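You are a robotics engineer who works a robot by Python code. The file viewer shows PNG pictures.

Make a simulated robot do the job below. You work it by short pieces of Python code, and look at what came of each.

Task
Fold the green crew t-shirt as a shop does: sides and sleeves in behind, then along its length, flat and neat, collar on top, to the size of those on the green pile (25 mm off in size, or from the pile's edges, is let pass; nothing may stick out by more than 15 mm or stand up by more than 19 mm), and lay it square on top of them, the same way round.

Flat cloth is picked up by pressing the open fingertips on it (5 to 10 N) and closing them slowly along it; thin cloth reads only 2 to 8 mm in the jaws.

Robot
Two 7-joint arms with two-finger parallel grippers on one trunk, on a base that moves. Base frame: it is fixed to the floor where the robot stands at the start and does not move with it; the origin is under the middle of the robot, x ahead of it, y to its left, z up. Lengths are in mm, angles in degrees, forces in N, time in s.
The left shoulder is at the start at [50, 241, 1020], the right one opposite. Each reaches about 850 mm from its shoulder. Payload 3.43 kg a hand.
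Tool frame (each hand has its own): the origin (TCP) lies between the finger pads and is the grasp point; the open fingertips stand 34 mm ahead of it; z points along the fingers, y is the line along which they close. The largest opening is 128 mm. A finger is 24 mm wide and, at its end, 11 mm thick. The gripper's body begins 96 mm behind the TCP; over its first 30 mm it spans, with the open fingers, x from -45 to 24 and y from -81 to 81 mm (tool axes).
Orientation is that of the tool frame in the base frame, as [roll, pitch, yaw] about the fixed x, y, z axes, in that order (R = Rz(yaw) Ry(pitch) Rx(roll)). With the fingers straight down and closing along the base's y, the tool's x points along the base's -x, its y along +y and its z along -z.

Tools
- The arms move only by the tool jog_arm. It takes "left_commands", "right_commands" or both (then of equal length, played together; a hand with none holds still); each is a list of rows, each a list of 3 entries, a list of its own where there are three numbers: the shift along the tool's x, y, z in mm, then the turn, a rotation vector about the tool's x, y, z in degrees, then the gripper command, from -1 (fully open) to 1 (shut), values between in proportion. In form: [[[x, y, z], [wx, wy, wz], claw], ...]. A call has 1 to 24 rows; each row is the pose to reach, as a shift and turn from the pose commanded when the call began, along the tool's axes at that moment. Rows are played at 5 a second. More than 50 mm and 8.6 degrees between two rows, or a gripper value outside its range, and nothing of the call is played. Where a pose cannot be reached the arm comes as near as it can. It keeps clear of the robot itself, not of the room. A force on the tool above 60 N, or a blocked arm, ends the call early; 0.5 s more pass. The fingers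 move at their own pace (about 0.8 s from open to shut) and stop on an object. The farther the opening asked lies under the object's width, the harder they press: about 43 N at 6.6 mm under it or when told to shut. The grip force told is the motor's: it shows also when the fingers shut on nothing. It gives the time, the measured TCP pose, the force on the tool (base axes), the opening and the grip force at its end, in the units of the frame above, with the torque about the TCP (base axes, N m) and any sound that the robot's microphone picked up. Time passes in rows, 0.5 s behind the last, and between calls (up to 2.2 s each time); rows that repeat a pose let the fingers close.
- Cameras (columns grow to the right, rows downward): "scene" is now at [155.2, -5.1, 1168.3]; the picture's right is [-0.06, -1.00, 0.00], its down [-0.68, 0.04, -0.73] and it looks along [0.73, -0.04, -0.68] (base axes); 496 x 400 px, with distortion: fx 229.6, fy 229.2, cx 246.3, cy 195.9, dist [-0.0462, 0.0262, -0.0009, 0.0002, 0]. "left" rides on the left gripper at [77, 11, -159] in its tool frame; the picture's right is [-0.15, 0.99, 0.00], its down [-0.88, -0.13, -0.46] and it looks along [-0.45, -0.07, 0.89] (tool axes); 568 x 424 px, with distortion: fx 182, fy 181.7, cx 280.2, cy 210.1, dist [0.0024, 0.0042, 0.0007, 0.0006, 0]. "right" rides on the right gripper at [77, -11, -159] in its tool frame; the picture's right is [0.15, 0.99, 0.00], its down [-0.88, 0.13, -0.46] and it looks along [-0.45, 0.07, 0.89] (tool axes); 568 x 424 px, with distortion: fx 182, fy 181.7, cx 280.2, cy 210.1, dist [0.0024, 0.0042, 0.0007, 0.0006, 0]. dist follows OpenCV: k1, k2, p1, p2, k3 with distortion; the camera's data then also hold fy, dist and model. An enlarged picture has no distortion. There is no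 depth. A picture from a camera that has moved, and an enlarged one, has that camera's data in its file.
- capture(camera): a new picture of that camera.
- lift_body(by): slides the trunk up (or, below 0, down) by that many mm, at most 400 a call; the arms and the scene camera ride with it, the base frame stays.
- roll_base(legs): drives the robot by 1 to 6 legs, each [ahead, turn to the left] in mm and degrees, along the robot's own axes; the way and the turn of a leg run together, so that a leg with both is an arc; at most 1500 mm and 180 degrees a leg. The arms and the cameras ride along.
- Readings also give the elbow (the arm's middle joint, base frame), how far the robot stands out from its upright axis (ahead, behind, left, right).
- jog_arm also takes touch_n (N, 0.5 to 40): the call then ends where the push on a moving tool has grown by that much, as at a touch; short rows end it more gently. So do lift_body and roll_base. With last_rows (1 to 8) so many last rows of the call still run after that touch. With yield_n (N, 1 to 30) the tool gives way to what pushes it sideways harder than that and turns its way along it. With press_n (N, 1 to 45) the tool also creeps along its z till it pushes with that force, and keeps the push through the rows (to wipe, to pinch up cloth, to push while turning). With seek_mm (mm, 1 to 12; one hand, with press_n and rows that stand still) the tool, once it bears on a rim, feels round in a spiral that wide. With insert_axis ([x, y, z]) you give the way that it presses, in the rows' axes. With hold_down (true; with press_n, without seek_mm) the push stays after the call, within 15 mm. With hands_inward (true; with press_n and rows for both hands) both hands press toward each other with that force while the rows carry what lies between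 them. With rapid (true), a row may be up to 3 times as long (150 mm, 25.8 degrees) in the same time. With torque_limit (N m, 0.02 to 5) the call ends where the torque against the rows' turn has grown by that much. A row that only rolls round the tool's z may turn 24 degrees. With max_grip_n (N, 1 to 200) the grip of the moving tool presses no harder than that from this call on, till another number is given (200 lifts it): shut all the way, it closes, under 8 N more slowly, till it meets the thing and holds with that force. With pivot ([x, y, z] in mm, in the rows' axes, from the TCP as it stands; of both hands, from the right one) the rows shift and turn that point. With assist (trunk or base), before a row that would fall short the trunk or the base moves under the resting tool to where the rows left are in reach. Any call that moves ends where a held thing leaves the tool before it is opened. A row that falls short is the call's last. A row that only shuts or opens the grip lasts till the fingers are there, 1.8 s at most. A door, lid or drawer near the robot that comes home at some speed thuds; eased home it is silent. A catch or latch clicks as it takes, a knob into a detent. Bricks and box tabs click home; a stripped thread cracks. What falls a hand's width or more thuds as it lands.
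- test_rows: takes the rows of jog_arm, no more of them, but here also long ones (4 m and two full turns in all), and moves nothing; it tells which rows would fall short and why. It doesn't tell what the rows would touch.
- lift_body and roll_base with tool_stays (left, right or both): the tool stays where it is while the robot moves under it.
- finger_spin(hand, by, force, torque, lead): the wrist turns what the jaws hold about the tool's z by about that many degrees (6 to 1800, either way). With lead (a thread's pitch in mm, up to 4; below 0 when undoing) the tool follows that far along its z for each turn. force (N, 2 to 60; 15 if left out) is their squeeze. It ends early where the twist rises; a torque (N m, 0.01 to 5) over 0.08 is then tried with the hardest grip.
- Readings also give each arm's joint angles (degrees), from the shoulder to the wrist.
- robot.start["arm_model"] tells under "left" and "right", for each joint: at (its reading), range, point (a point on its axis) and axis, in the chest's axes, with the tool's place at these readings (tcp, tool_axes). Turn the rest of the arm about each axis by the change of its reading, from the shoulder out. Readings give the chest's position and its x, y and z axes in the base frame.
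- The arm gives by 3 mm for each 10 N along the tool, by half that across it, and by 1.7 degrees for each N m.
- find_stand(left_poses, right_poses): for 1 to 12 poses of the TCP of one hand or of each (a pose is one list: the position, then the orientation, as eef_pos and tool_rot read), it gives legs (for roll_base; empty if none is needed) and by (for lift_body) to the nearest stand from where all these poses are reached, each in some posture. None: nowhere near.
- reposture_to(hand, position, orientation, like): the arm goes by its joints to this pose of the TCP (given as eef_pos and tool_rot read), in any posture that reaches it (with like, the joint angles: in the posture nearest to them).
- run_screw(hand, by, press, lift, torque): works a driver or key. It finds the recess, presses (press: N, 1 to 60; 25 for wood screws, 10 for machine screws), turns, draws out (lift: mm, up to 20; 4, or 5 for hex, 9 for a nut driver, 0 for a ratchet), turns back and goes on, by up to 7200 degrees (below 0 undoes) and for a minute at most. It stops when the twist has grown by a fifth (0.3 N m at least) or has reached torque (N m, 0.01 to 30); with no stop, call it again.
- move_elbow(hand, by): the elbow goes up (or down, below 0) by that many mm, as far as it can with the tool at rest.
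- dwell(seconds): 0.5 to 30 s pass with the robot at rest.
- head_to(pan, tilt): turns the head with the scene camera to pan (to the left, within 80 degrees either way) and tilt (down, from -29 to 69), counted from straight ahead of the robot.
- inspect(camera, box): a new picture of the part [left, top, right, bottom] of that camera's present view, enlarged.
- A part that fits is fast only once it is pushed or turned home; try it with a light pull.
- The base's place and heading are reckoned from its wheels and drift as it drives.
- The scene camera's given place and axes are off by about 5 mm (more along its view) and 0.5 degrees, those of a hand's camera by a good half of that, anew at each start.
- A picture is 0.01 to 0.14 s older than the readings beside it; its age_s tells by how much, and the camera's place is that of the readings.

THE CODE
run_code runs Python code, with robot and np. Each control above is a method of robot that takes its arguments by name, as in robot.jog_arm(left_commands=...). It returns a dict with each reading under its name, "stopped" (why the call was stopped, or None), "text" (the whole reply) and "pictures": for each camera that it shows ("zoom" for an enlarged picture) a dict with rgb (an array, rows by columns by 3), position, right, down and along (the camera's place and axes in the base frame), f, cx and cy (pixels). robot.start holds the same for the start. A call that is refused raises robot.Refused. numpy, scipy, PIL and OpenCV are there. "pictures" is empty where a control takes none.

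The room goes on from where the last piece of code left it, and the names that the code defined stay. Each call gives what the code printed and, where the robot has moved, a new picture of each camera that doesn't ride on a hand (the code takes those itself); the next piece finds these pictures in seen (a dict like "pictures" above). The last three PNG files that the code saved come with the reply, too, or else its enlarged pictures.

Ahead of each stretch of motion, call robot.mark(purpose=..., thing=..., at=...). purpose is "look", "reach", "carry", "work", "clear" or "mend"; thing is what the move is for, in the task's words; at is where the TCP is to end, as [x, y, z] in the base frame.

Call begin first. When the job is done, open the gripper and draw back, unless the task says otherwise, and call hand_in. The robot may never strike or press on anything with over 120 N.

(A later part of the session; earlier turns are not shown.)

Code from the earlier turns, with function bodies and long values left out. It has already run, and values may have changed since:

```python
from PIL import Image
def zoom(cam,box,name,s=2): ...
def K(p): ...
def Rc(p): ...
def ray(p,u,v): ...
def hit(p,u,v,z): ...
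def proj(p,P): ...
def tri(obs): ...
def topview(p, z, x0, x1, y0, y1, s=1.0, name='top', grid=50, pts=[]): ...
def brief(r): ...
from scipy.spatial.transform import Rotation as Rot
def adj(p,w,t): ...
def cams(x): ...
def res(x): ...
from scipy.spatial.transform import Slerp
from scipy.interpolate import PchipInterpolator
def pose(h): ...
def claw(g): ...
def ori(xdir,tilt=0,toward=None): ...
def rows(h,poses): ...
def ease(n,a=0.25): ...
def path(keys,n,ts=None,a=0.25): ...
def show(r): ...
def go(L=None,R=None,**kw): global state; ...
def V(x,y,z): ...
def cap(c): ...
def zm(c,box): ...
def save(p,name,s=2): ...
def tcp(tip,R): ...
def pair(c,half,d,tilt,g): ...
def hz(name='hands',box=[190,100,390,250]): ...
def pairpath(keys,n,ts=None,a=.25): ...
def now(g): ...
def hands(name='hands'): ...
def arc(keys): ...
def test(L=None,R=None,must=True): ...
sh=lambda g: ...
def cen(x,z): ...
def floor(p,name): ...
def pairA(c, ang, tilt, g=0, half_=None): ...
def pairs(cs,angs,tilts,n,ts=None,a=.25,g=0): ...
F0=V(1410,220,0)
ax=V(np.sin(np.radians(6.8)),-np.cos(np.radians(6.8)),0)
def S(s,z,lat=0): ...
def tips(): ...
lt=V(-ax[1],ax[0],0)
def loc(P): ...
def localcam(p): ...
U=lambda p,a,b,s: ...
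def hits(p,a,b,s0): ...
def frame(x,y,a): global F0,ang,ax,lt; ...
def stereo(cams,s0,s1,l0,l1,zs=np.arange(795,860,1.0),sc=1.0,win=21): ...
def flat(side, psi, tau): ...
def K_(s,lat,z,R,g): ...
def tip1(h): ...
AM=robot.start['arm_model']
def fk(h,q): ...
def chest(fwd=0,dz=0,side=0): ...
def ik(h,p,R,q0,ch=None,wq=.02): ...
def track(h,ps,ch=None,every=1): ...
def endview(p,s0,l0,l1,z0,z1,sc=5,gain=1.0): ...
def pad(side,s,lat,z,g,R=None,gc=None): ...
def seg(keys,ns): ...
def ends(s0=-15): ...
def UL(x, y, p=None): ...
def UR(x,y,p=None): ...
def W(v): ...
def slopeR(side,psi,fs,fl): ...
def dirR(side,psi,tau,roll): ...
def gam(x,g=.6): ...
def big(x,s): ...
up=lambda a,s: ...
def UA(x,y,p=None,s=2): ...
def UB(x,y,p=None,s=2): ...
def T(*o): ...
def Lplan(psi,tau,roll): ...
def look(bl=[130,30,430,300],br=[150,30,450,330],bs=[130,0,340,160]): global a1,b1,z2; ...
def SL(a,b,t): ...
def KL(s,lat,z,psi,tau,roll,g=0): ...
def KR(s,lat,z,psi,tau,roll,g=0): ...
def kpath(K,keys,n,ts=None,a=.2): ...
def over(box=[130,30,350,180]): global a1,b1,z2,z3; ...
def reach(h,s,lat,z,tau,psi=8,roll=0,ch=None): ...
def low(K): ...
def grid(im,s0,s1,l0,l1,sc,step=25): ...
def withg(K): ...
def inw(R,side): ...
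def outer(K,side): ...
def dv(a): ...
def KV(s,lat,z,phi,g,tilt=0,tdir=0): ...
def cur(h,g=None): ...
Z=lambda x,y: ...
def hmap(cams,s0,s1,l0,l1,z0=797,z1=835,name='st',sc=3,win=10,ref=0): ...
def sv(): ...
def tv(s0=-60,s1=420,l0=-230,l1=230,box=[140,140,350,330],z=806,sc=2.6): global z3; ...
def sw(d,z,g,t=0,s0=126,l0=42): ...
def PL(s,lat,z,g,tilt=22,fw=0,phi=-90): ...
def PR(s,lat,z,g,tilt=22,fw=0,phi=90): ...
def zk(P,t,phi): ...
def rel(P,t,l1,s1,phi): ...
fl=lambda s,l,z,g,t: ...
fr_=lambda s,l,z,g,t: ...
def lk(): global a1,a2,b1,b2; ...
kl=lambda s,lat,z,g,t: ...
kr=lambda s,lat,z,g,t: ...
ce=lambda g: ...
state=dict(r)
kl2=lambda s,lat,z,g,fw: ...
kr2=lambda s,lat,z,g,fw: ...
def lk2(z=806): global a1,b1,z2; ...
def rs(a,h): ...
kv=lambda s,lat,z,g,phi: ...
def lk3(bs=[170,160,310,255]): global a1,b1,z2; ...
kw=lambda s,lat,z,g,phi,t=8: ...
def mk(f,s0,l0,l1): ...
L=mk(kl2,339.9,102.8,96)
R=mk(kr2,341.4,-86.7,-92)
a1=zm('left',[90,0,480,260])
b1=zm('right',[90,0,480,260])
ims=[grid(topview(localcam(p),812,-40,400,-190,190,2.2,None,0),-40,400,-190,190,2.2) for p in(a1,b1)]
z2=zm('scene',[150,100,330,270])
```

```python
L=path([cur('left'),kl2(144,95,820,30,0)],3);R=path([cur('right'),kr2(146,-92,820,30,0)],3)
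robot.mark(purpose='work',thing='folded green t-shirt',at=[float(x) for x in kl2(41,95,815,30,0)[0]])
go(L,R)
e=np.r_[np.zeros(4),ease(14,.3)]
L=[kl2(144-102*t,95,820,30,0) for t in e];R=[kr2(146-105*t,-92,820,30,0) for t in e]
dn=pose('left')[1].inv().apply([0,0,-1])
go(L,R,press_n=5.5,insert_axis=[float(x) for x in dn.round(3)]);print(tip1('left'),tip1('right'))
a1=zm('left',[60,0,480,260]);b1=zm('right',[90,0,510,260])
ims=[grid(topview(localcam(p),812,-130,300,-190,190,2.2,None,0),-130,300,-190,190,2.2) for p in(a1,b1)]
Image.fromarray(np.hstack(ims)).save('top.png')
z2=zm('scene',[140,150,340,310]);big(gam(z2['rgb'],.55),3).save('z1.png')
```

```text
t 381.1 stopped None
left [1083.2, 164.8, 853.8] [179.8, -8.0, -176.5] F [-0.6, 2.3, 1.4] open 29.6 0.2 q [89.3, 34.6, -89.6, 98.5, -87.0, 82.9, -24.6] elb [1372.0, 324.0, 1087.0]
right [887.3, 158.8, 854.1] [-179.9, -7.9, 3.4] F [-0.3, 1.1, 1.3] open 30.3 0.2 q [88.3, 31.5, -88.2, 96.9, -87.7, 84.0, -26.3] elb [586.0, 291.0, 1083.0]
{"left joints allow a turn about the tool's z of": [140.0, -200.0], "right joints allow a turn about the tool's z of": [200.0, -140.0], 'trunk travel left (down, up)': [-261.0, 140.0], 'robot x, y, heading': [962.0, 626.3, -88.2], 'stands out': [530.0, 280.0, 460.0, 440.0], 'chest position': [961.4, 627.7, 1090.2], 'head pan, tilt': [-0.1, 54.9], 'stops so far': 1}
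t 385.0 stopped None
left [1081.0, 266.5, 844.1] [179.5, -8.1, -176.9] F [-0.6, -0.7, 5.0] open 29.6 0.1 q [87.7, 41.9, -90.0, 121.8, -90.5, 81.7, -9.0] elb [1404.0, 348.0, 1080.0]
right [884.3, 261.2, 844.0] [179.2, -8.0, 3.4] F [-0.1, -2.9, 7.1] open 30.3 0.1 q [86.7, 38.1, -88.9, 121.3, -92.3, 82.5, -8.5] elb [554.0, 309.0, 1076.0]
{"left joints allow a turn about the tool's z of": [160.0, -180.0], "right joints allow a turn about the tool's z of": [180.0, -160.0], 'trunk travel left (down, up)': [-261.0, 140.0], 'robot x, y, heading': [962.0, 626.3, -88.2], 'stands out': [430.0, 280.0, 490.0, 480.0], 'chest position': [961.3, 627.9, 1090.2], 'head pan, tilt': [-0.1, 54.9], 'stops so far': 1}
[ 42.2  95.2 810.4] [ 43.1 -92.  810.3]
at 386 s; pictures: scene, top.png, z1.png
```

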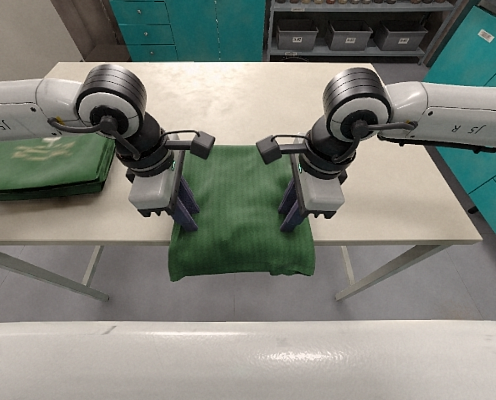

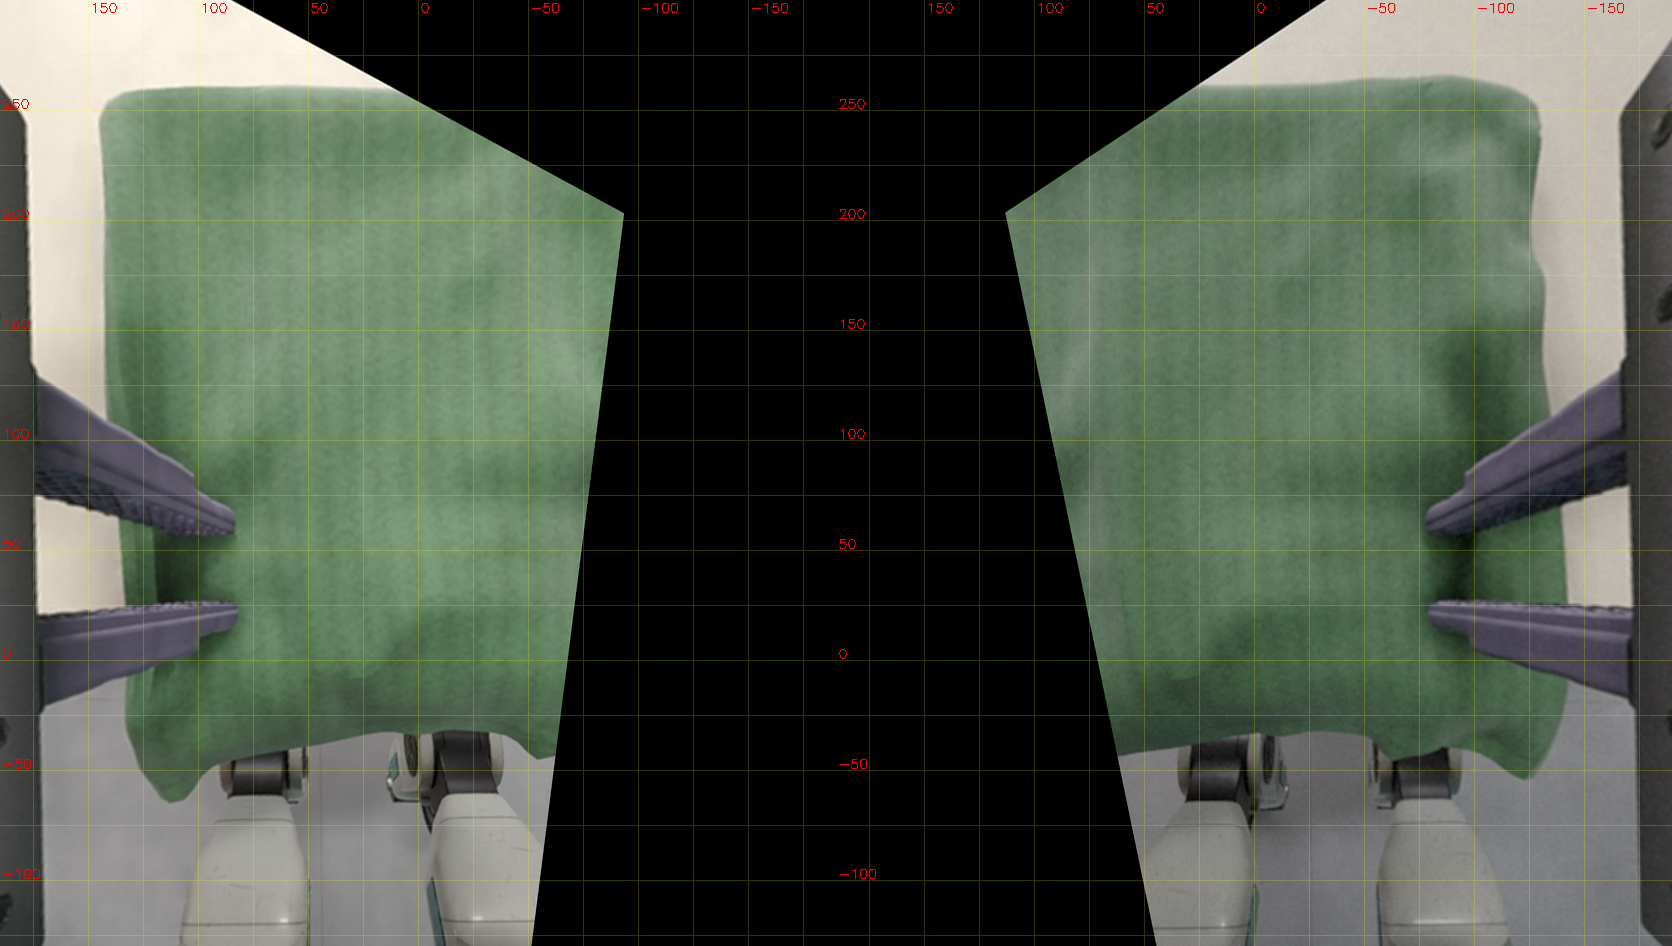

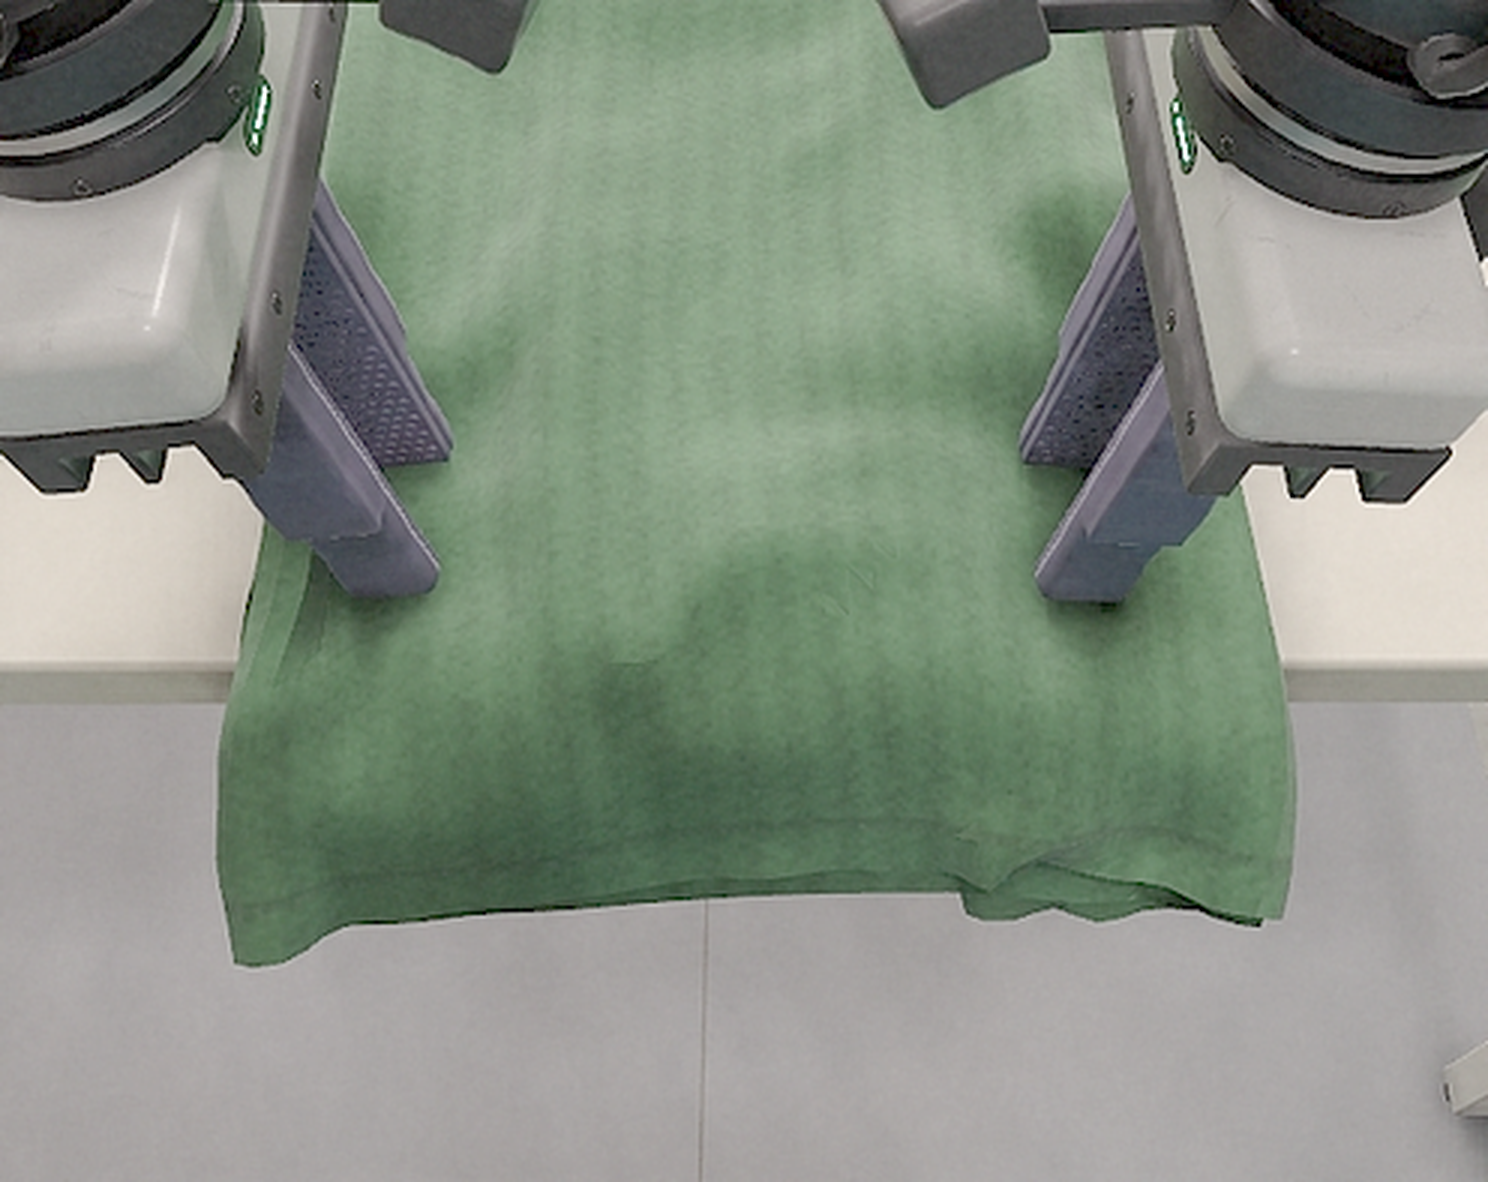

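```python
a1=zm('left',[290,130,400,250]);b1=zm('right',[160,130,270,250]);z2=zm('scene',[155,235,325,295])
Image.fromarray(gam(np.hstack([rs(a1['rgb'],631),rs(b1['rgb'],631)]),.6)).save('a2.png');big(gam(z2['rgb'],.5),3).save('z1.png')
print(a1['rgb'].shape,z2['rgb'].shape)
```

```text
(421, 568, 3) (394, 496, 3)
at 386 s; pictures: a2.png, z1.png
```

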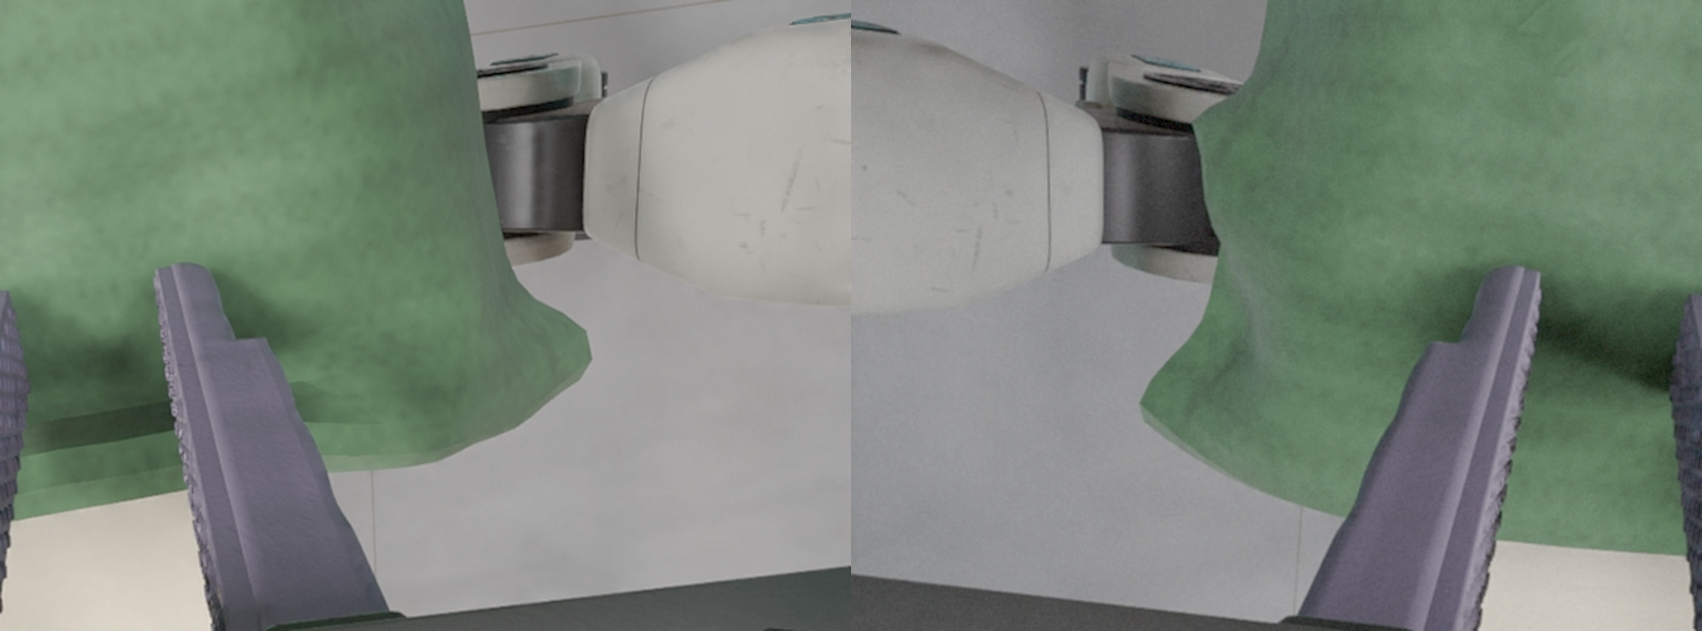

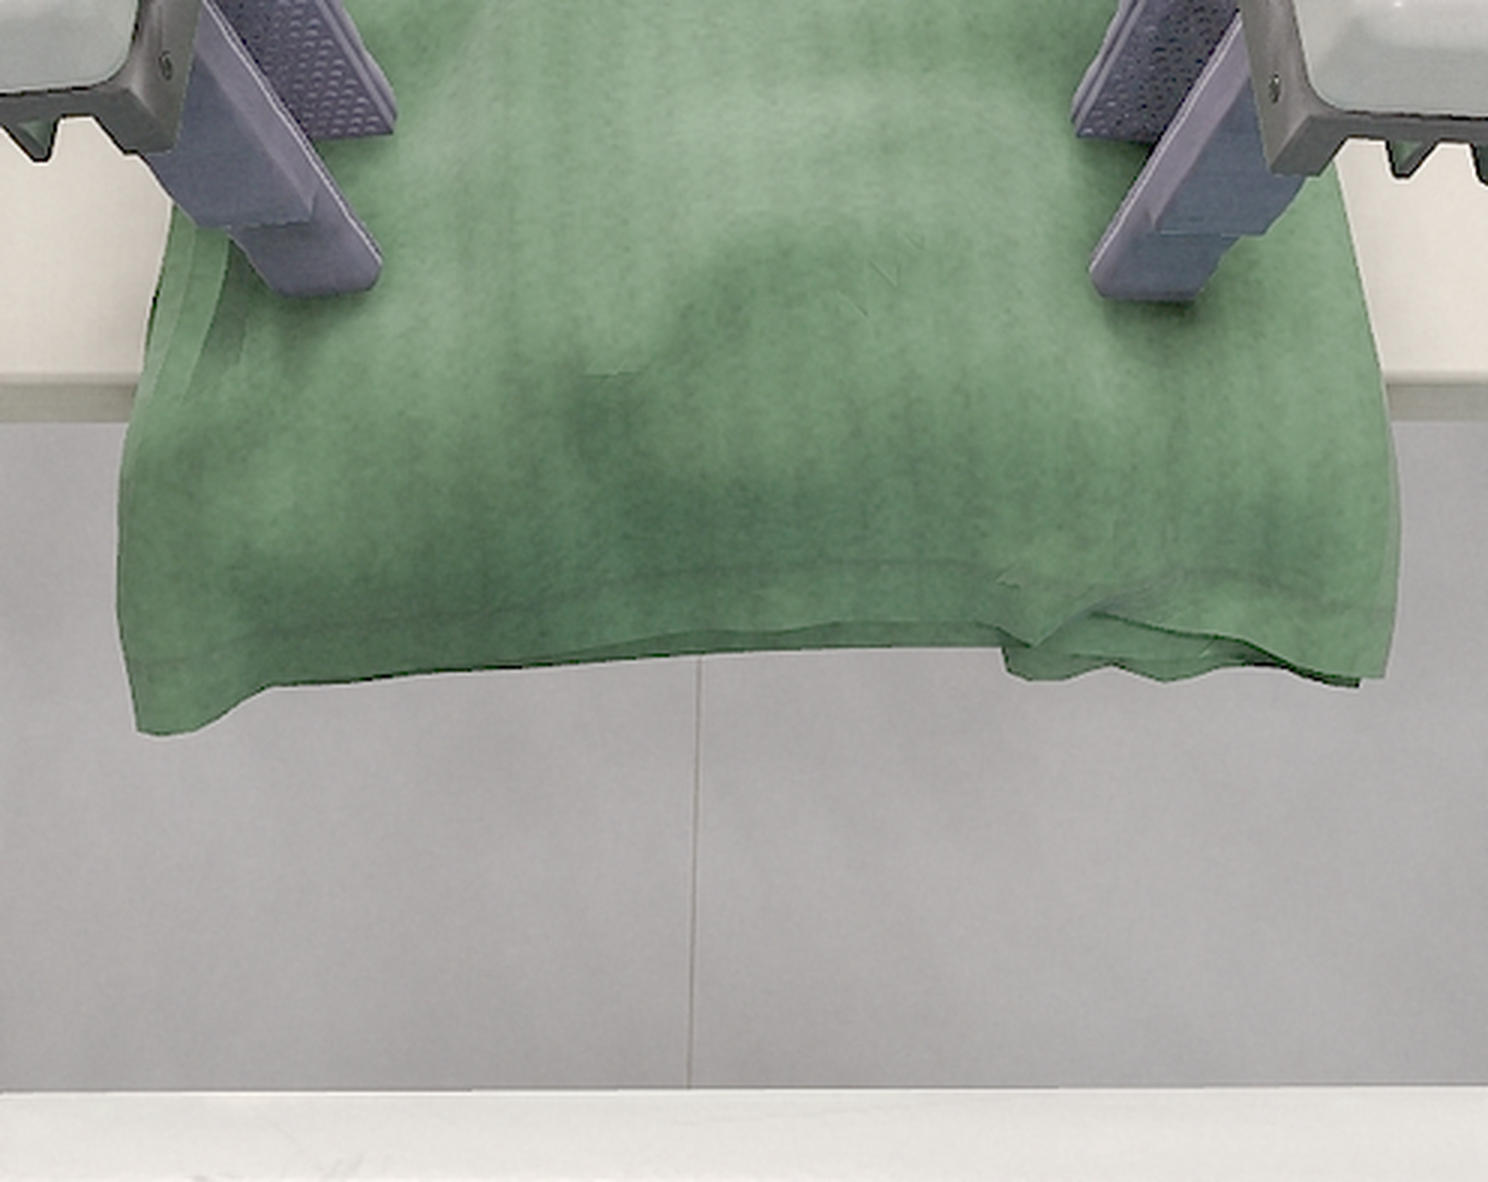

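```python
sc=631/421;sz=3
print('L corner',T(U(a1,590,350,sc),U(z2,160,735,sz)))
print('R corner',T(U(b1,290,403,sc),U(z2,1355,680,sz)))
print('R flap',T(U(b1,342,125,sc),U(z2,1012,672,sz)))
for px in((1450,383),(40,383)): print('edge top',loc(hit(z2,up(px[0],3),up(px[1],3),799)))
p=localcam(z2);print(p['position'])
def rayS(p,u,v,s):
    A=loc(hit(p,u,v,900));B=loc(hit(p,u,v,600));t=(s-A[0])/(B[0]-A[0]);return (A+t*(B-A)).round(1)
print('edge bottom',rayS(z2,up(1450,3),up(422,3),0),rayS(z2,up(1450,3),up(383,3),0))
for s_ in(-30,-40,-50): print('mid hem',rayS(z2,up(800,3),up(650,3),s_))
print(AM['left']['range'])
```

```text
L corner (array([-76.6, 120.4, 789.2]), array([2., 2.]))
R corner (array([ -63.6, -132.2,  790.3]), array([0., 0.]))
R flap (array([-58.8, -63.4, 777.1]), array([3.4, 3.4]))
edge top [   0.9 -161.8  799. ]
edge top [ -1.6 161.2 799. ]
[-180.28  -10.67 1225.92]
edge bottom [   0.  -167.5  777.7] [   0.  -161.   801.1]
mid hem [-30.  -13.3 690.1]
mid hem [-40.  -13.2 725.8]
mid hem [-50.  -13.  761.4]
[[-66.0, 170.0], [-23.0, 147.0], [-147.0, 147.0], [2.0, 144.0], [-164.0, 164.0], [-115.0, 115.0], [-172.0, 172.0]]
at 386 s; pictures: none, as the robot has not moved
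```

```python
GL=lambda s,lat,z,g,t,fw:PL(s,lat,z,g,t,fw,-90)
GR=lambda s,lat,z,g,t,fw:PR(s,lat,z,g,t,fw,90)
keys=[(42,95,811,30,8,0),(35,105,860,40,14,5),(-30,165,870,60,45,50),(-70,185,800,70,65,110),(-25,95,795,70,65,125)]
for back in(130,180,230):
  for dz in(0,-120,-220):
    ch=chest(-back,dz);q=np.array(state['left_joint angles']);es=[]
    for k in kpath(GL,keys,16,a=.01):
        q,e=ik('left',k[0],k[1],q,ch);es.append(e)
    print(back,dz,q.round(),round(max(es),1),loc(ch[0]+ch[1]@fk('left',q)[2][3]))
print(np.round(AM['left']['point'],0))
```

```text
130 0 [  55.   53. -114.   86. -137.  -67. -110.] 0.1 [-247.7  469.1  968.3]
130 -120 [ 155.  147. -147.  136.  -64.   62. -172.] 145.8 [-497.1  407.   732.9]
130 -220 [ 162.  147. -147.  138.  -60.   59. -170.] 109.4 [-466.6  407.2  623.2]
180 0 [  -2.   16.    4.  110.  -90.   63. -172.] 122.2 [-445.3  317.6  792.5]
180 -120 [ 159.  147. -147.  132.  -65.   64. -172.] 172.9 [-528.3  406.8  726.4]
180 -220 [ 168.  147. -147.  134.  -63.   62. -166.] 142.0 [-492.   407.1  618.3]
230 0 [   5.   19.   -2.  103.  -90.   57. -172.] 124.1 [-460.6  329.3  799.3]
230 -120 [  14.    5.   15.  104.  -90.   79. -172.] 71.1 [-412.1  261.9  675.2]
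230 -220 [  23.   -0.   20.  105.  -90.   86. -172.] 25.3 [-363.4  234.8  593. ]
[[ 50. 177.   0.]
 [ 50. 241.   0.]
 [114. 272.  60.]
 [274. 325. 198.]
 [352. 271. 224.]
 [496. 131. 253.]
 [496. 131. 198.]]
at 386 s; pictures: none, as the robot has not moved
```

```python
keys=[(42,95,811,30,8,0),(35,110,865,40,20,0),(0,165,880,60,58,8),(-55,185,850,70,70,60),(-70,185,800,70,68,110),(-25,95,795,70,65,125)]
for back in(80,130,180):
  for dz in(0,-100,-180):
    ch=chest(-back,dz);q=np.array(state['left_joint angles']);es=[];qs=[]
    for k in kpath(GL,keys,24,a=.01):
        q,e=ik('left',k[0],k[1],q,ch);es.append(e);qs.append(q)
    qs=np.array(qs)
    sh=lambda ps:[(p+ax*back-V(0,0,dz),r,g) for p,r,g in ps]
    t=robot.test_rows(left_commands=rows('left',sh(kpath(GL,keys,22,a=.01))),right_commands=rows('right',sh(kpath(GR,[(k[0],-k[1])+k[2:] for k in keys],22,a=.01))))['text']
    print(back,dz,q.round(),round(max(es),1),'minq6',qs[:,5].min().round(),loc(ch[0]+ch[1]@fk('left',q)[2][3]),t[:230])
```

```text
80 0 [ 144.  147. -147.  136.  -69.   64. -172.] 191.8 minq6 45.0 [-490.8  407.1  874.9] left hand would fall short: row 13, 14, 15, 16, 17, 18, 19, 20, 21, 22 (row 13: joint 7 at its end (1 is at the shoulder); short by 11.0 mm and 9.0 degrees; another posture of the arm reaches the last pose; with assist the robot l
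80 -100 [ 149.  147. -147.  139.  -64.   62. -172.] 134.6 minq6 48.0 [-470.   407.2  763.1] left hand would fall short: row 15, 16, 17, 18, 19, 20, 21, 22 (row 15: joint 3, 7 at its end (1 is at the shoulder); short by 8.0 mm and 6.0 degrees; another posture of the arm reaches the last pose; with assist the robot looks f
80 -180 [ 154.  147. -147.  141.  -60.   59. -172.] 95.0 minq6 51.0 [-449.7  407.4  674. ] left hand would fall short: row 18, 19, 20, 21, 22 (row 18: joint 2, 3, 7 at its end (1 is at the shoulder); short by 7.0 mm and 6.0 degrees; another posture of the arm reaches the last pose; with assist the robot looks for a plac
130 0 [  -8.   10.   11.  115.  -90.   73. -172.] 122.7 minq6 47.0 [-424.7  288.6  785.9] left hand would fall short: row 16, 17, 18, 19, 20, 21, 22 (row 16: joint 7 at its end (1 is at the shoulder); short by 4.0 mm and 3.0 degrees; another posture of the arm reaches the last pose; with assist the robot looks for a pl
130 -100 [ 154.  147. -147.  135.  -65.   63. -172.] 155.2 minq6 46.0 [-502.   407.   754.8] left hand would fall short: row 15, 16, 17, 18, 19, 20, 21, 22 (row 15: joint 3, 7 at its end (1 is at the shoulder); short by 20.0 mm and 15.0 degrees; another posture of the arm reaches the last pose; with assist the robot looks
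130 -180 [ 159.  147. -147.  137.  -61.   61. -172.] 121.5 minq6 47.0 [-481.3  407.1  667.4] left hand would fall short: row 16, 17, 18, 19, 20, 21, 22 (row 16: joint 3, 7 at its end (1 is at the shoulder); short by 15.0 mm and 11.0 degrees; another posture of the arm reaches the last pose; with assist the robot looks for
180 0 [  -2.   16.    4.  110.  -90.   63. -172.] 122.2 minq6 51.0 [-445.4  317.6  792.5] left hand would fall short: row 16, 17, 18, 19, 20, 21, 22 (row 16: joint 7 at its end (1 is at the shoulder); short by 5.0 mm and 4.0 degrees; another posture of the arm reaches the last pose; with assist the robot looks for a pl
180 -100 [   7.    1.   20.  111.  -90.   85. -172.] 74.8 minq6 47.0 [-396.6  240.3  685. ] left hand would fall short: row 18, 19, 20, 21, 22 (row 18: joint 6, 7 at its end (1 is at the shoulder); short by 4.0 mm and 5.0 degrees; another posture of the arm reaches the last pose; with assist the robot looks for a place f
180 -180 [  15.   -5.   25.  113.  -90.   92. -172.] 34.6 minq6 48.0 [-356.9  210.9  615.6] left hand would fall short: row 20, 21, 22 (row 20: joint 6, 7 at its end (1 is at the shoulder); short by 10.0 mm and 2.0 degrees; another posture of the arm reaches the last pose; with assist the robot looks for a place from whi
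at 386 s; pictures: scene
```

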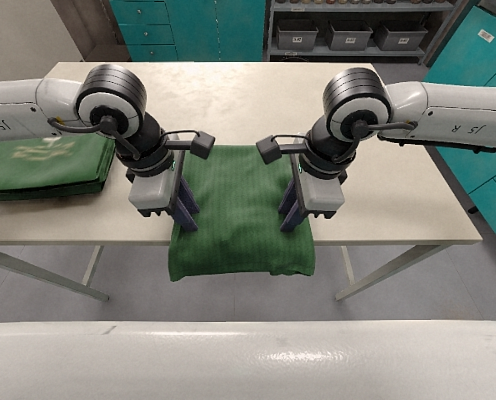

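```python
HL=lambda s,lat,z,g,t,fw:PL(s,lat,z,g,t,fw,90)
HR=lambda s,lat,z,g,t,fw:PR(s,lat,z,g,t,fw,-90)
rg=np.array(AM['left']['range'])
def sols(h,k,ch,n=14):
    out=[];rs_=np.random.RandomState(0)
    for i in range(n):
        q0=np.array([rs_.uniform(0,110),rs_.uniform(0,70),rs_.uniform(-110,20),100,rs_.uniform(-160,-60),70,rs_.uniform(-150,150)])
        q,e=ik(h,k[0],k[1],q0,ch,wq=.003)
        if e<1 and q[5]>0 and q[4]<0: out.append((np.minimum(q-rg[:,0],rg[:,1]-q).min(),q))
    return max(out,key=lambda x:x[0]) if out else None
for nm,F in(('cam-near',GL),('cam-far',HL)):
  for t,fw in((55,100),(55,120),(65,120)):
    for back,dz in((130,0),(130,-150),(230,-100),(230,-240)):
        ch=chest(-back,dz);s=sols('left',F(-25,95,795,70,t,fw),ch,8)
        print(nm,t,fw,back,dz,None if s is None else (round(s[0]),s[1].round(),loc(ch[0]+ch[1]@fk('left',s[1])[2][3]).round()))
```

```text
cam-near 55 100 130 0 (39, array([ -6.,  52., -35., 105.,  -0.,  33., 118.]), array([-409.,  466.,  889.]))
cam-near 55 100 130 -150 (14, array([ -11.,    6.,   15.,  129.,  -88.,   65., -158.]), array([-443.,  269.,  635.]))
cam-near 55 100 230 -100 (3, array([   4.,    5.,   12.,  105.,  -88.,   66., -169.]), array([-461.,  260.,  684.]))
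cam-near 55 100 230 -240 (26, array([  15.,   28.,   -1.,  118.,  -88.,   48., -139.]), array([-414.,  376.,  592.]))
cam-near 55 120 130 0 (52, array([ -9.,  33., -19.,  92., -24.,  53., 116.]), array([-429.,  392.,  826.]))
cam-near 55 120 130 -150 (24, array([ -8.,  54., -21., 120.,  -4.,  31., 116.]), array([-412.,  476.,  751.]))
cam-near 55 120 230 -100 (51, array([ 15.,  44., -36.,  93.,  -7.,  40., 119.]), array([-429.,  438.,  773.]))
cam-near 55 120 230 -240 (0, array([  16.,   -1.,   17.,  111.,  -90.,   72., -172.]), array([-398.,  228.,  558.]))
cam-near 65 120 130 0 (54, array([  0.,  42., -29.,  89., -21.,  56., 118.]), array([-387.,  429.,  853.]))
cam-near 65 120 130 -150 None
cam-near 65 120 230 -100 (49, array([ 30.,  50., -50.,  87.,  -4.,  47., 123.]), array([-390.,  458.,  814.]))
cam-near 65 120 230 -240 (0, array([  24.,    3.,   17.,  103.,  -86.,   82., -172.]), array([-361.,  253.,  575.]))
cam-far 55 100 130 0 (39, array([-18.,  22.,  -2., 105., -59.,  50., -19.]), array([-474.,  344.,  810.]))
cam-far 55 100 130 -150 (15, array([-15.,  27.,   6., 129., -76.,  44.,  19.]), array([-456.,  372.,  669.]))
cam-far 55 100 230 -100 (39, array([  4.,  30.,  -9., 105., -64.,  40.,   3.]), array([-467.,  383.,  723.]))
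cam-far 55 100 230 -240 (26, array([ 28.,  60., -31., 118., -45.,  16.,  16.]), array([-414.,  493.,  713.]))
cam-far 55 120 130 0 (52, array([ -6.,  38., -27.,  92., -13.,  51., -71.]), array([-415.,  415.,  841.]))
cam-far 55 120 130 -150 (24, array([ -8.,  53., -19., 120.,  -7.,  31., -62.]), array([-415.,  472.,  746.]))
cam-far 55 120 230 -100 (51, array([ 12.,  41., -29.,  93., -16.,  41., -54.]), array([-437.,  424.,  757.]))
cam-far 55 120 230 -240 (33, array([ 24.,  54., -32., 111.,  -9.,  24., -42.]), array([-412.,  475.,  684.]))
cam-far 65 120 130 0 (55, array([  2.,  44., -33.,  89., -16.,  55., -65.]), array([-380.,  439.,  862.]))
cam-far 65 120 130 -150 (29, array([  6.,  62., -31., 115.,  -3.,  38., -58.]), array([-373.,  500.,  790.]))
cam-far 65 120 230 -100 (57, array([ 22.,  44., -35.,  87., -20.,  49., -47.]), array([-405.,  438.,  782.]))
cam-far 65 120 230 -240 (41, array([ 35.,  57., -39., 103., -14.,  36., -33.]), array([-388.,  482.,  711.]))
at 386 s; pictures: none, as the robot has not moved
```

```python
def hull(p,R,g,side):
    pts=[]
    for x in(-45,24):
        for y in(-81,81):
            for z in(-96,-160): pts.append((x,y,z))
    for x,z in((95.5,-149),(107,-171),(70,-191),(58,-169)):
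        for y in(-21,21): pts.append((x,y+11*side,z))
    for x in(-12,12):
        for y in(-g/2-8,g/2+8,-g/2,g/2): pts.append((x,y,34));pts.append((x,y*(1+8/max(abs(y),1)),-30))
    for a in range(0,360,45):
        for z in(-190,-240,-280): pts.append((52*np.cos(np.radians(a)),52*np.sin(np.radians(a)),z))
    P=p+R.apply(np.array(pts,float));return np.c_[(P-F0)@ax,(P-F0)@lt,P[:,2]]
def dbox(P,lo,hi): return np.linalg.norm(np.maximum(0,np.maximum(np.array(lo)-P,P-np.array(hi))),axis=1).min()
def clr(ps,side):
    return [(round(dbox(hull(*k,side),(0,-600,775),(727,700,799))),round(dbox(hull(*k,side),(-80,-142,720),(260,145,830))),round((hull(*k,side)[:,1]*side).min())) for k in ps]
ch=chest(-130,0)
def jpath(h,k0,k1,q1,n,ch):
    qa,_=ik(h,k0[0],k0[1],np.array(state[h+'_joint angles']),ch);qb,e=ik(h,k1[0],k1[1],np.array(q1,float),ch);print(qa.round(),qb.round(),round(e,2))
    o=[]
    for t in ease(n,.2):
        p,B,_=fk(h,qa+(qb-qa)*t);o.append((ch[0]+ch[1]@p,Rot.from_matrix(ch[1]@B),k0[2]+(k1[2]-k0[2])*t))
    return o
k0=kl2(-88,105,870,40,0);k1=HL(-50,175,790,70,56,120)
J=jpath('left',k0,k1,[-4,44,-30,95,-16,52,-68],22,ch)
for k,c in zip(J,clr(J,1)): print(loc(k[0]+k[1].apply([0,0,34])),c)
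print((k0[1].inv()*k1[1]).magnitude()*57.3,max((a[1].inv()*b[1]).magnitude()*57.3 for a,b in zip(J,J[1:])))
```

```text
[ 96.  44. -88. 122. -81.  85. -10.] [-12.  47. -22.  87.  -8.  63. -71.] 0.0
[-92.3 101.  867.9] (92, 35, 27)
[-100.9   92.8  864.2] (95, 30, 27)
[-113.4   80.8  860.1] (101, 23, 29)
[-128.9   65.4  857.4] (111, 26, 32)
[-143.8   49.4  857.8] (124, 38, 36)
[-155.6   35.1  861. ] (110, 50, 21)
[-163.9   22.9  866.4] (97, 57, 8)
[-168.4   13.   873.2] (87, 43, -2)
[-168.9    5.9  880.4] (79, 29, -9)
[-165.4    1.8  887.2] (71, 16, -14)
[-158.3    1.   892.7] (54, 3, -14)
[-147.9    3.8  896.1] (41, 0, -11)
[-135.    10.4  896.6] (39, 0, -3)
[-120.4   20.9  893.6] (22, 0, 9)
[-104.9   35.4  886.8] (8, 0, 26)
[-89.5  54.  875.9] (11, 0, 44)
[-75.4  76.6 861. ] (17, 0, 66)
[-63.5 103.2 842.2] (31, 0, 93)
[-55.6 130.1 822.7] (23, 0, 121)
[-51.8 152.1 806.6] (20, 0, 144)
[-50.4 167.4 795.5] (23, 15, 160)
[-50. 175. 790.] (26, 23, 168)
124.35230934640731 8.21361963746158
at 386 s; pictures: none, as the robot has not moved
```

```python
def mirror(k):
    p,R,g=k;l=(p-F0)@lt;Mi=np.eye(3)-2*np.outer(lt,lt);B=Mi@R.as_matrix()@np.diag([1,-1,1]);return (p-2*l*lt,Rot.from_matrix(B),g)
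print((mirror(HL(0,50,800,10,56,120))[1].inv()*HR(0,-50,800,10,56,120)[1]).magnitude())
def tpath(tips,Rs,gs,n,ts=None,tr=None,a=.2):
    ts=np.linspace(0,1,len(tips)) if ts is None else ts;tr=np.linspace(0,1,len(Rs)) if tr is None else tr
    f=PchipInterpolator(ts,np.array(tips,float));Sl=Slerp(tr,Rot.concatenate(Rs))
    return [K_(*f(t),Sl(min(t,1)),float(np.interp(t,[0,1],gs))) for t in ease(n,a)]
TP=tpath([(-88,110,875),(-115,165,872),(-100,195,835),(-58,180,790)],[k0[1],k1[1]],[40,70],20)
q=np.array([96,44,-88,122,-81,85,-10.])
for k,c in zip(TP,clr(TP,1)):
    q,e=ik('left',k[0],k[1],q,ch);print(loc(k[0]+k[1].apply([0,0,34])),c,q.round(),round(e,1))
sh=lambda ps:[(p+ax*130,r,g) for p,r,g in ps]
print(robot.test_rows(left_commands=rows('left',sh([k0]+TP)),right_commands=rows('right',sh([mirror(k) for k in [k0]+TP])))['text'])
T5=kpath(HL,[(-25,95,797,0,56,120),(-18,95,860,0,56,85),(10,95,980,0,56,45),(60,95,1090,0,56,25),(100,95,1185,0,56,20)],12)
for k,c in zip(T5,clr(T5,1)):
    q,e=ik('left',k[0],k[1],q,ch);print(loc(k[0]+k[1].apply([0,0,34])),c,q.round(),round(e,1))
ch2=chest(105,0)
for k in kpath(HL,[(100,95,1185,0,56,20),(115,95,1120,0,56,10),(260,95,1000,0,56,-5),(378,95,895,0,56,-25),(425,95,890,0,56,0)],10):
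    q,e=ik('left',k[0],k[1],q,ch2);print(loc(k[0]+k[1].apply([0,0,34])),q.round(),round(e,1))
```

```text
1.2719202621569003e-16
[-89.9 112.7 875. ] (96, 43, 39) [ 98.  47. -89. 123. -79.  84. -11.] 0.0
[-93.8 118.4 874.9] (98, 41, 56) [ 98.  50. -89. 124. -77.  81. -12.] 0.0
[-99.2 126.7 874.8] (100, 39, 81) [ 97.  56. -89. 125. -75.  78. -15.] 0.0
[-105.3  137.   874.4] (103, 37, 115) [ 95.  63. -89. 126. -72.  74. -18.] 0.0
[-110.3  146.9  873.8] (105, 38, 130) [ 92.  70. -88. 126. -68.  70. -23.] 0.0
[-113.5  155.8  873.1] (106, 41, 139) [ 89.  76. -88. 126. -63.  66. -28.] 0.0
[-115.   163.6  872.2] (106, 44, 146) [ 85.  81. -89. 124. -57.  63. -34.] 0.0
[-114.6  170.8  870.1] (104, 46, 154) [ 82.  85. -90. 122. -50.  60. -41.] 0.0
[-112.9  178.1  865. ] (97, 47, 162) [ 78.  87. -91. 119. -42.  57. -49.] 0.0
[-110.2  184.9  857.8] (90, 49, 170) [ 74.  89. -93. 116. -33.  55. -58.] 0.0
[-106.9  190.5  849.5] (81, 52, 176) [ 69.  89. -95. 113. -23.  54. -67.] 0.0
[-103.1  194.   841.1] (65, 56, 182) [ 65.  88. -97. 109. -13.  55. -75.] 0.0
[-99.1 195.  833.4] (53, 57, 185) [ 59.  86. -98. 106.  -3.  56. -83.] 0.0
[-94.  194.6 825.9] (52, 55, 185) [ 54.  83. -98. 103.   6.  58. -90.] 0.0
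[-87.5 193.4 818.2] (54, 52, 183) [ 48.  80. -97.  99.  15.  61. -95.] 0.0
[-79.8 191.1 810.1] (47, 47, 182) [ 43.  76. -96.  96.  22.  64. -99.] 0.0
[-71.5 187.7 802.2] (40, 40, 179) [  38.   72.  -95.   93.   29.   67. -102.] 0.0
[-64.8 184.2 796. ] (35, 34, 176) [  34.   68.  -93.   90.   33.   69. -103.] 0.0
[-60.2 181.4 791.9] (33, 30, 174) [  32.   66.  -92.   89.   35.   71. -103.] 0.0
[-58. 180. 790.] (33, 28, 173) [  30.   65.  -91.   88.   36.   71. -103.] 0.0
every row is in reach
[-24.9  95.  801.8] (12, 0, 88) [  33.   58.  -88.   96.   41.   55. -106.] 0.0
[-23.5  95.  817. ] (18, 0, 88) [  35.   64.  -88.  105.   45.   46. -101.] 0.0
[-20.1  95.  844.7] (39, 0, 88) [ 40.  71. -87. 117.  51.  31. -90.] 0.0
[-14.7  95.  880.1] (71, 40, 88) [ 52.  78. -88. 126.  50.  15. -68.] 0.0
[ -3.8  95.  929.7] (119, 88, 88) [ 116.   76. -137.  130.   17.    8.   -3.] 0.1
[ 10.1  95.  980.2] (169, 138, 88) [ 132.   71. -138.  124.  -26.   19.   67.] 0.1
[  28.5   95.  1025.5] (214, 183, 88) [ 128.   67. -124.  115.  -32.   34.   88.] 0.0
[  50.1   95.  1068.9] (257, 226, 88) [ 126.   61. -115.  103.  -30.   46.   97.] 0.0
[  68.5   95.  1109.7] (298, 267, 88) [ 125.   55. -109.   93.  -29.   55.  102.] 0.0
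[  84.8   95.  1147.9] (337, 306, 88) [ 124.   50. -105.   82.  -28.   63.  105.] 0.0
[  95.7   95.  1174.2] (363, 332, 88) [ 124.   46. -102.   75.  -28.   68.  107.] 0.0
[ 100.   95. 1185.] (374, 343, 88) [ 123.   44. -100.   72.  -28.   70.  107.] 0.0
[ 100.5   95.  1177.7] [137.  74. -91. 122. -33.  64. 138.] 0.0
[ 105.3   95.  1153.5] [133.  75. -92. 123. -33.  63. 137.] 0.0
[ 116.8   95.  1115.8] [128.  75. -95. 123. -34.  62. 135.] 0.0
[ 179.1   95.  1060.2] [ 117.   68. -100.  113.  -34.   61.  126.] 0.0
[260.3  95.  999.8] [ 105.   55. -100.   91.  -30.   65.  117.] 0.0
[324.2  95.  937.3] [  94.   39. -100.   62.  -26.   78.  112.] 0.0
[374.9  95.  895.7] [ 85.  12. -99.   8. -25. 103. 104.] 3.5
[405.   95.  891.7] [ 85.  11. -98.   8. -26.  99. 100.] 16.0
[421.8  95.  890.1] [ 86.  12. -96.   8. -28.  94.  89.] 4.6
[425.  95. 890.] [ 86.  21. -95.  27. -29.  82.  88.] 0.0
at 386 s; pictures: scene
```

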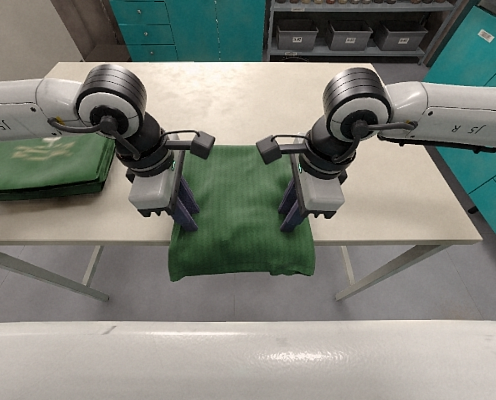

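```python
for back in(130,200,250):
    ch=chest(-back,0);k0=kl2(42-back,108,872,40,0)
    TP=tpath([(42-back,110,875),(-100-back*.2,165,872),(-100,195,835),(-58,180,790)],[k0[1],k1[1]],[40,70],12)
    T5=kpath(HL,[(-25,95,797,0,56,120),(-18,95,860,0,56,85),(10,95,980,0,56,45),(60,95,1090,0,56,25),(100,95,1185,0,56,20)],11)
    q=np.array([96,44,-88,122,-81,85,-10.]);o=[];es=[]
    for k in TP+T5:
        q,e=ik('left',k[0],k[1],q,ch);o.append(q);es.append(e)
    o=np.array(o);print(back,o[12].round(),o[12:,5].round(),round(max(es),1))
    sh=lambda ps:[(p+ax*back,r,g) for p,r,g in ps]
    print(robot.test_rows(left_commands=rows('left',sh([k0]+TP+T5)),right_commands=rows('right',sh([mirror(k) for k in [k0]+TP+T5])))['text'])
```

```text
130 [  35.   59.  -91.   96.   42.   55. -107.] [ 55.  44.  28.  10. -22. -40. -55. -66. -74. -80. -82.] 0.1
every row is in reach
200 [ 34.  51. -79.  84.  33.  52. -92.] [52. 40. 25. 13. 17. 30. 45. 58. 68. 76. 79.] 0.0
every row is in reach
250 [ 34.  44. -70.  73.  22.  52. -80.] [52. 39. 25. 17. 22. 35. 51. 64. 78. 93. 93.] 10.0
left hand would fall short: row 23, 24 (row 23: the arm is stretched; short by 5.0 mm and 0.0 degrees; the last pose is in reach with the trunk moved by 50.0 mm; with assist the robot looks for a place from which the rows are in reach)
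right hand would fall short: row 24 (row 24: joint 4 at its end (1 is at the shoulder); short by 11.0 mm and 0.0 degrees; the last pose is in reach with the trunk moved by 50.0 mm; with assist the robot looks for a place from which the rows are in reach)
at 386 s; pictures: scene
```

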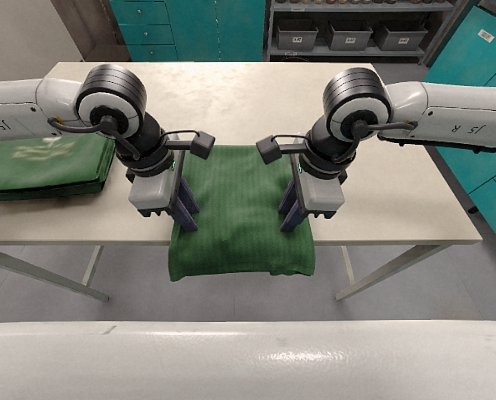

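```python
robot.mark(purpose='reach',thing='collar end of the folded green t-shirt',at=[float(x) for x in HL(-58,182,790,70,56,120)[0]])
L=kpath(kl2,[(42.2,95.2,811,30,0),(42.2,96,840,30,0),(48,112,875,36,0)],6,[0,.5,1],.3);R=kpath(kr2,[(43.1,-92,811,30,0),(43.1,-93,840,30,0),(48,-110,875,36,0)],6,[0,.5,1],.3)
go(L,R)
r=robot.roll_base(legs=[[-210,0]]);state=dict(r);show(r)
t0=tip1('left');t1=tip1('right');print(t0,t1)
L=tpath([t0,(-150,168,872),(-112,198,835),(-62,185,790)],[pose('left')[1],HL(0,0,0,0,56,120)[1]],[36,76],21)
R=tpath([t1,(-150,-168,872),(-112,-198,835),(-60,-187,790)],[pose('right')[1],HR(0,0,0,0,56,120)[1]],[36,76],21)
test(L,R);print(min(c[0] for c in clr(L,1)),min(c[1] for c in clr(L,1)))
z2=zm('scene',[140,60,340,240]);big(gam(z2['rgb'],.55),3).save('z1.png')
```

```text
t 387.4 stopped None
left [1097.5, 261.0, 907.7] [179.5, -8.2, -176.4] F [-0.4, 2.2, 0.7] open 36.4 0.1 q [93.7, 44.4, -84.0, 120.8, -81.2, 88.1, -11.3] elb [1414.0, 357.0, 1107.0]
right [866.4, 256.6, 906.6] [179.9, -8.1, 3.3] F [-1.2, 0.6, 0.1] open 36.4 0.0 q [92.5, 41.0, -82.8, 120.4, -82.3, 88.7, -11.5] elb [542.0, 317.0, 1103.0]
{"left joints allow a turn about the tool's z of": [160.0, -180.0], "right joints allow a turn about the tool's z of": [180.0, -160.0], 'trunk travel left (down, up)': [-261.0, 140.0], 'robot x, y, heading': [962.0, 626.3, -88.2], 'stands out': [440.0, 280.0, 500.0, 490.0], 'chest position': [961.3, 627.6, 1090.2], 'head pan, tilt': [-0.1, 54.9], 'stops so far': 1}
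t 389.3 stopped None
left [1093.0, 470.3, 907.6] [179.6, -8.2, -176.2] F [-1.5, 1.4, 0.7] open 36.4 0.1 q [93.7, 44.4, -84.0, 120.9, -81.3, 88.1, -11.3] elb [1409.0, 568.0, 1107.0]
right [861.9, 464.9, 906.6] [179.9, -8.1, 3.6] F [0.5, 1.3, 0.8] open 36.4 0.0 q [92.5, 40.9, -82.8, 120.4, -82.4, 88.7, -11.5] elb [537.0, 524.0, 1103.0]
{'trunk travel left (down, up)': [-261.0, 140.0], 'robot x, y, heading': [953.0, 838.9, -88.2], 'stands out': [440.0, 280.0, 500.0, 490.0], 'chest position': [955.2, 836.3, 1090.2], 'head pan, tilt': [-0.1, 54.9], 'stops so far': 1}
[-161.2  112.1  873.9] [-161.5 -109.4  872.9]
every row is in reach
36 33
at 389 s; pictures: scene, z1.png
```

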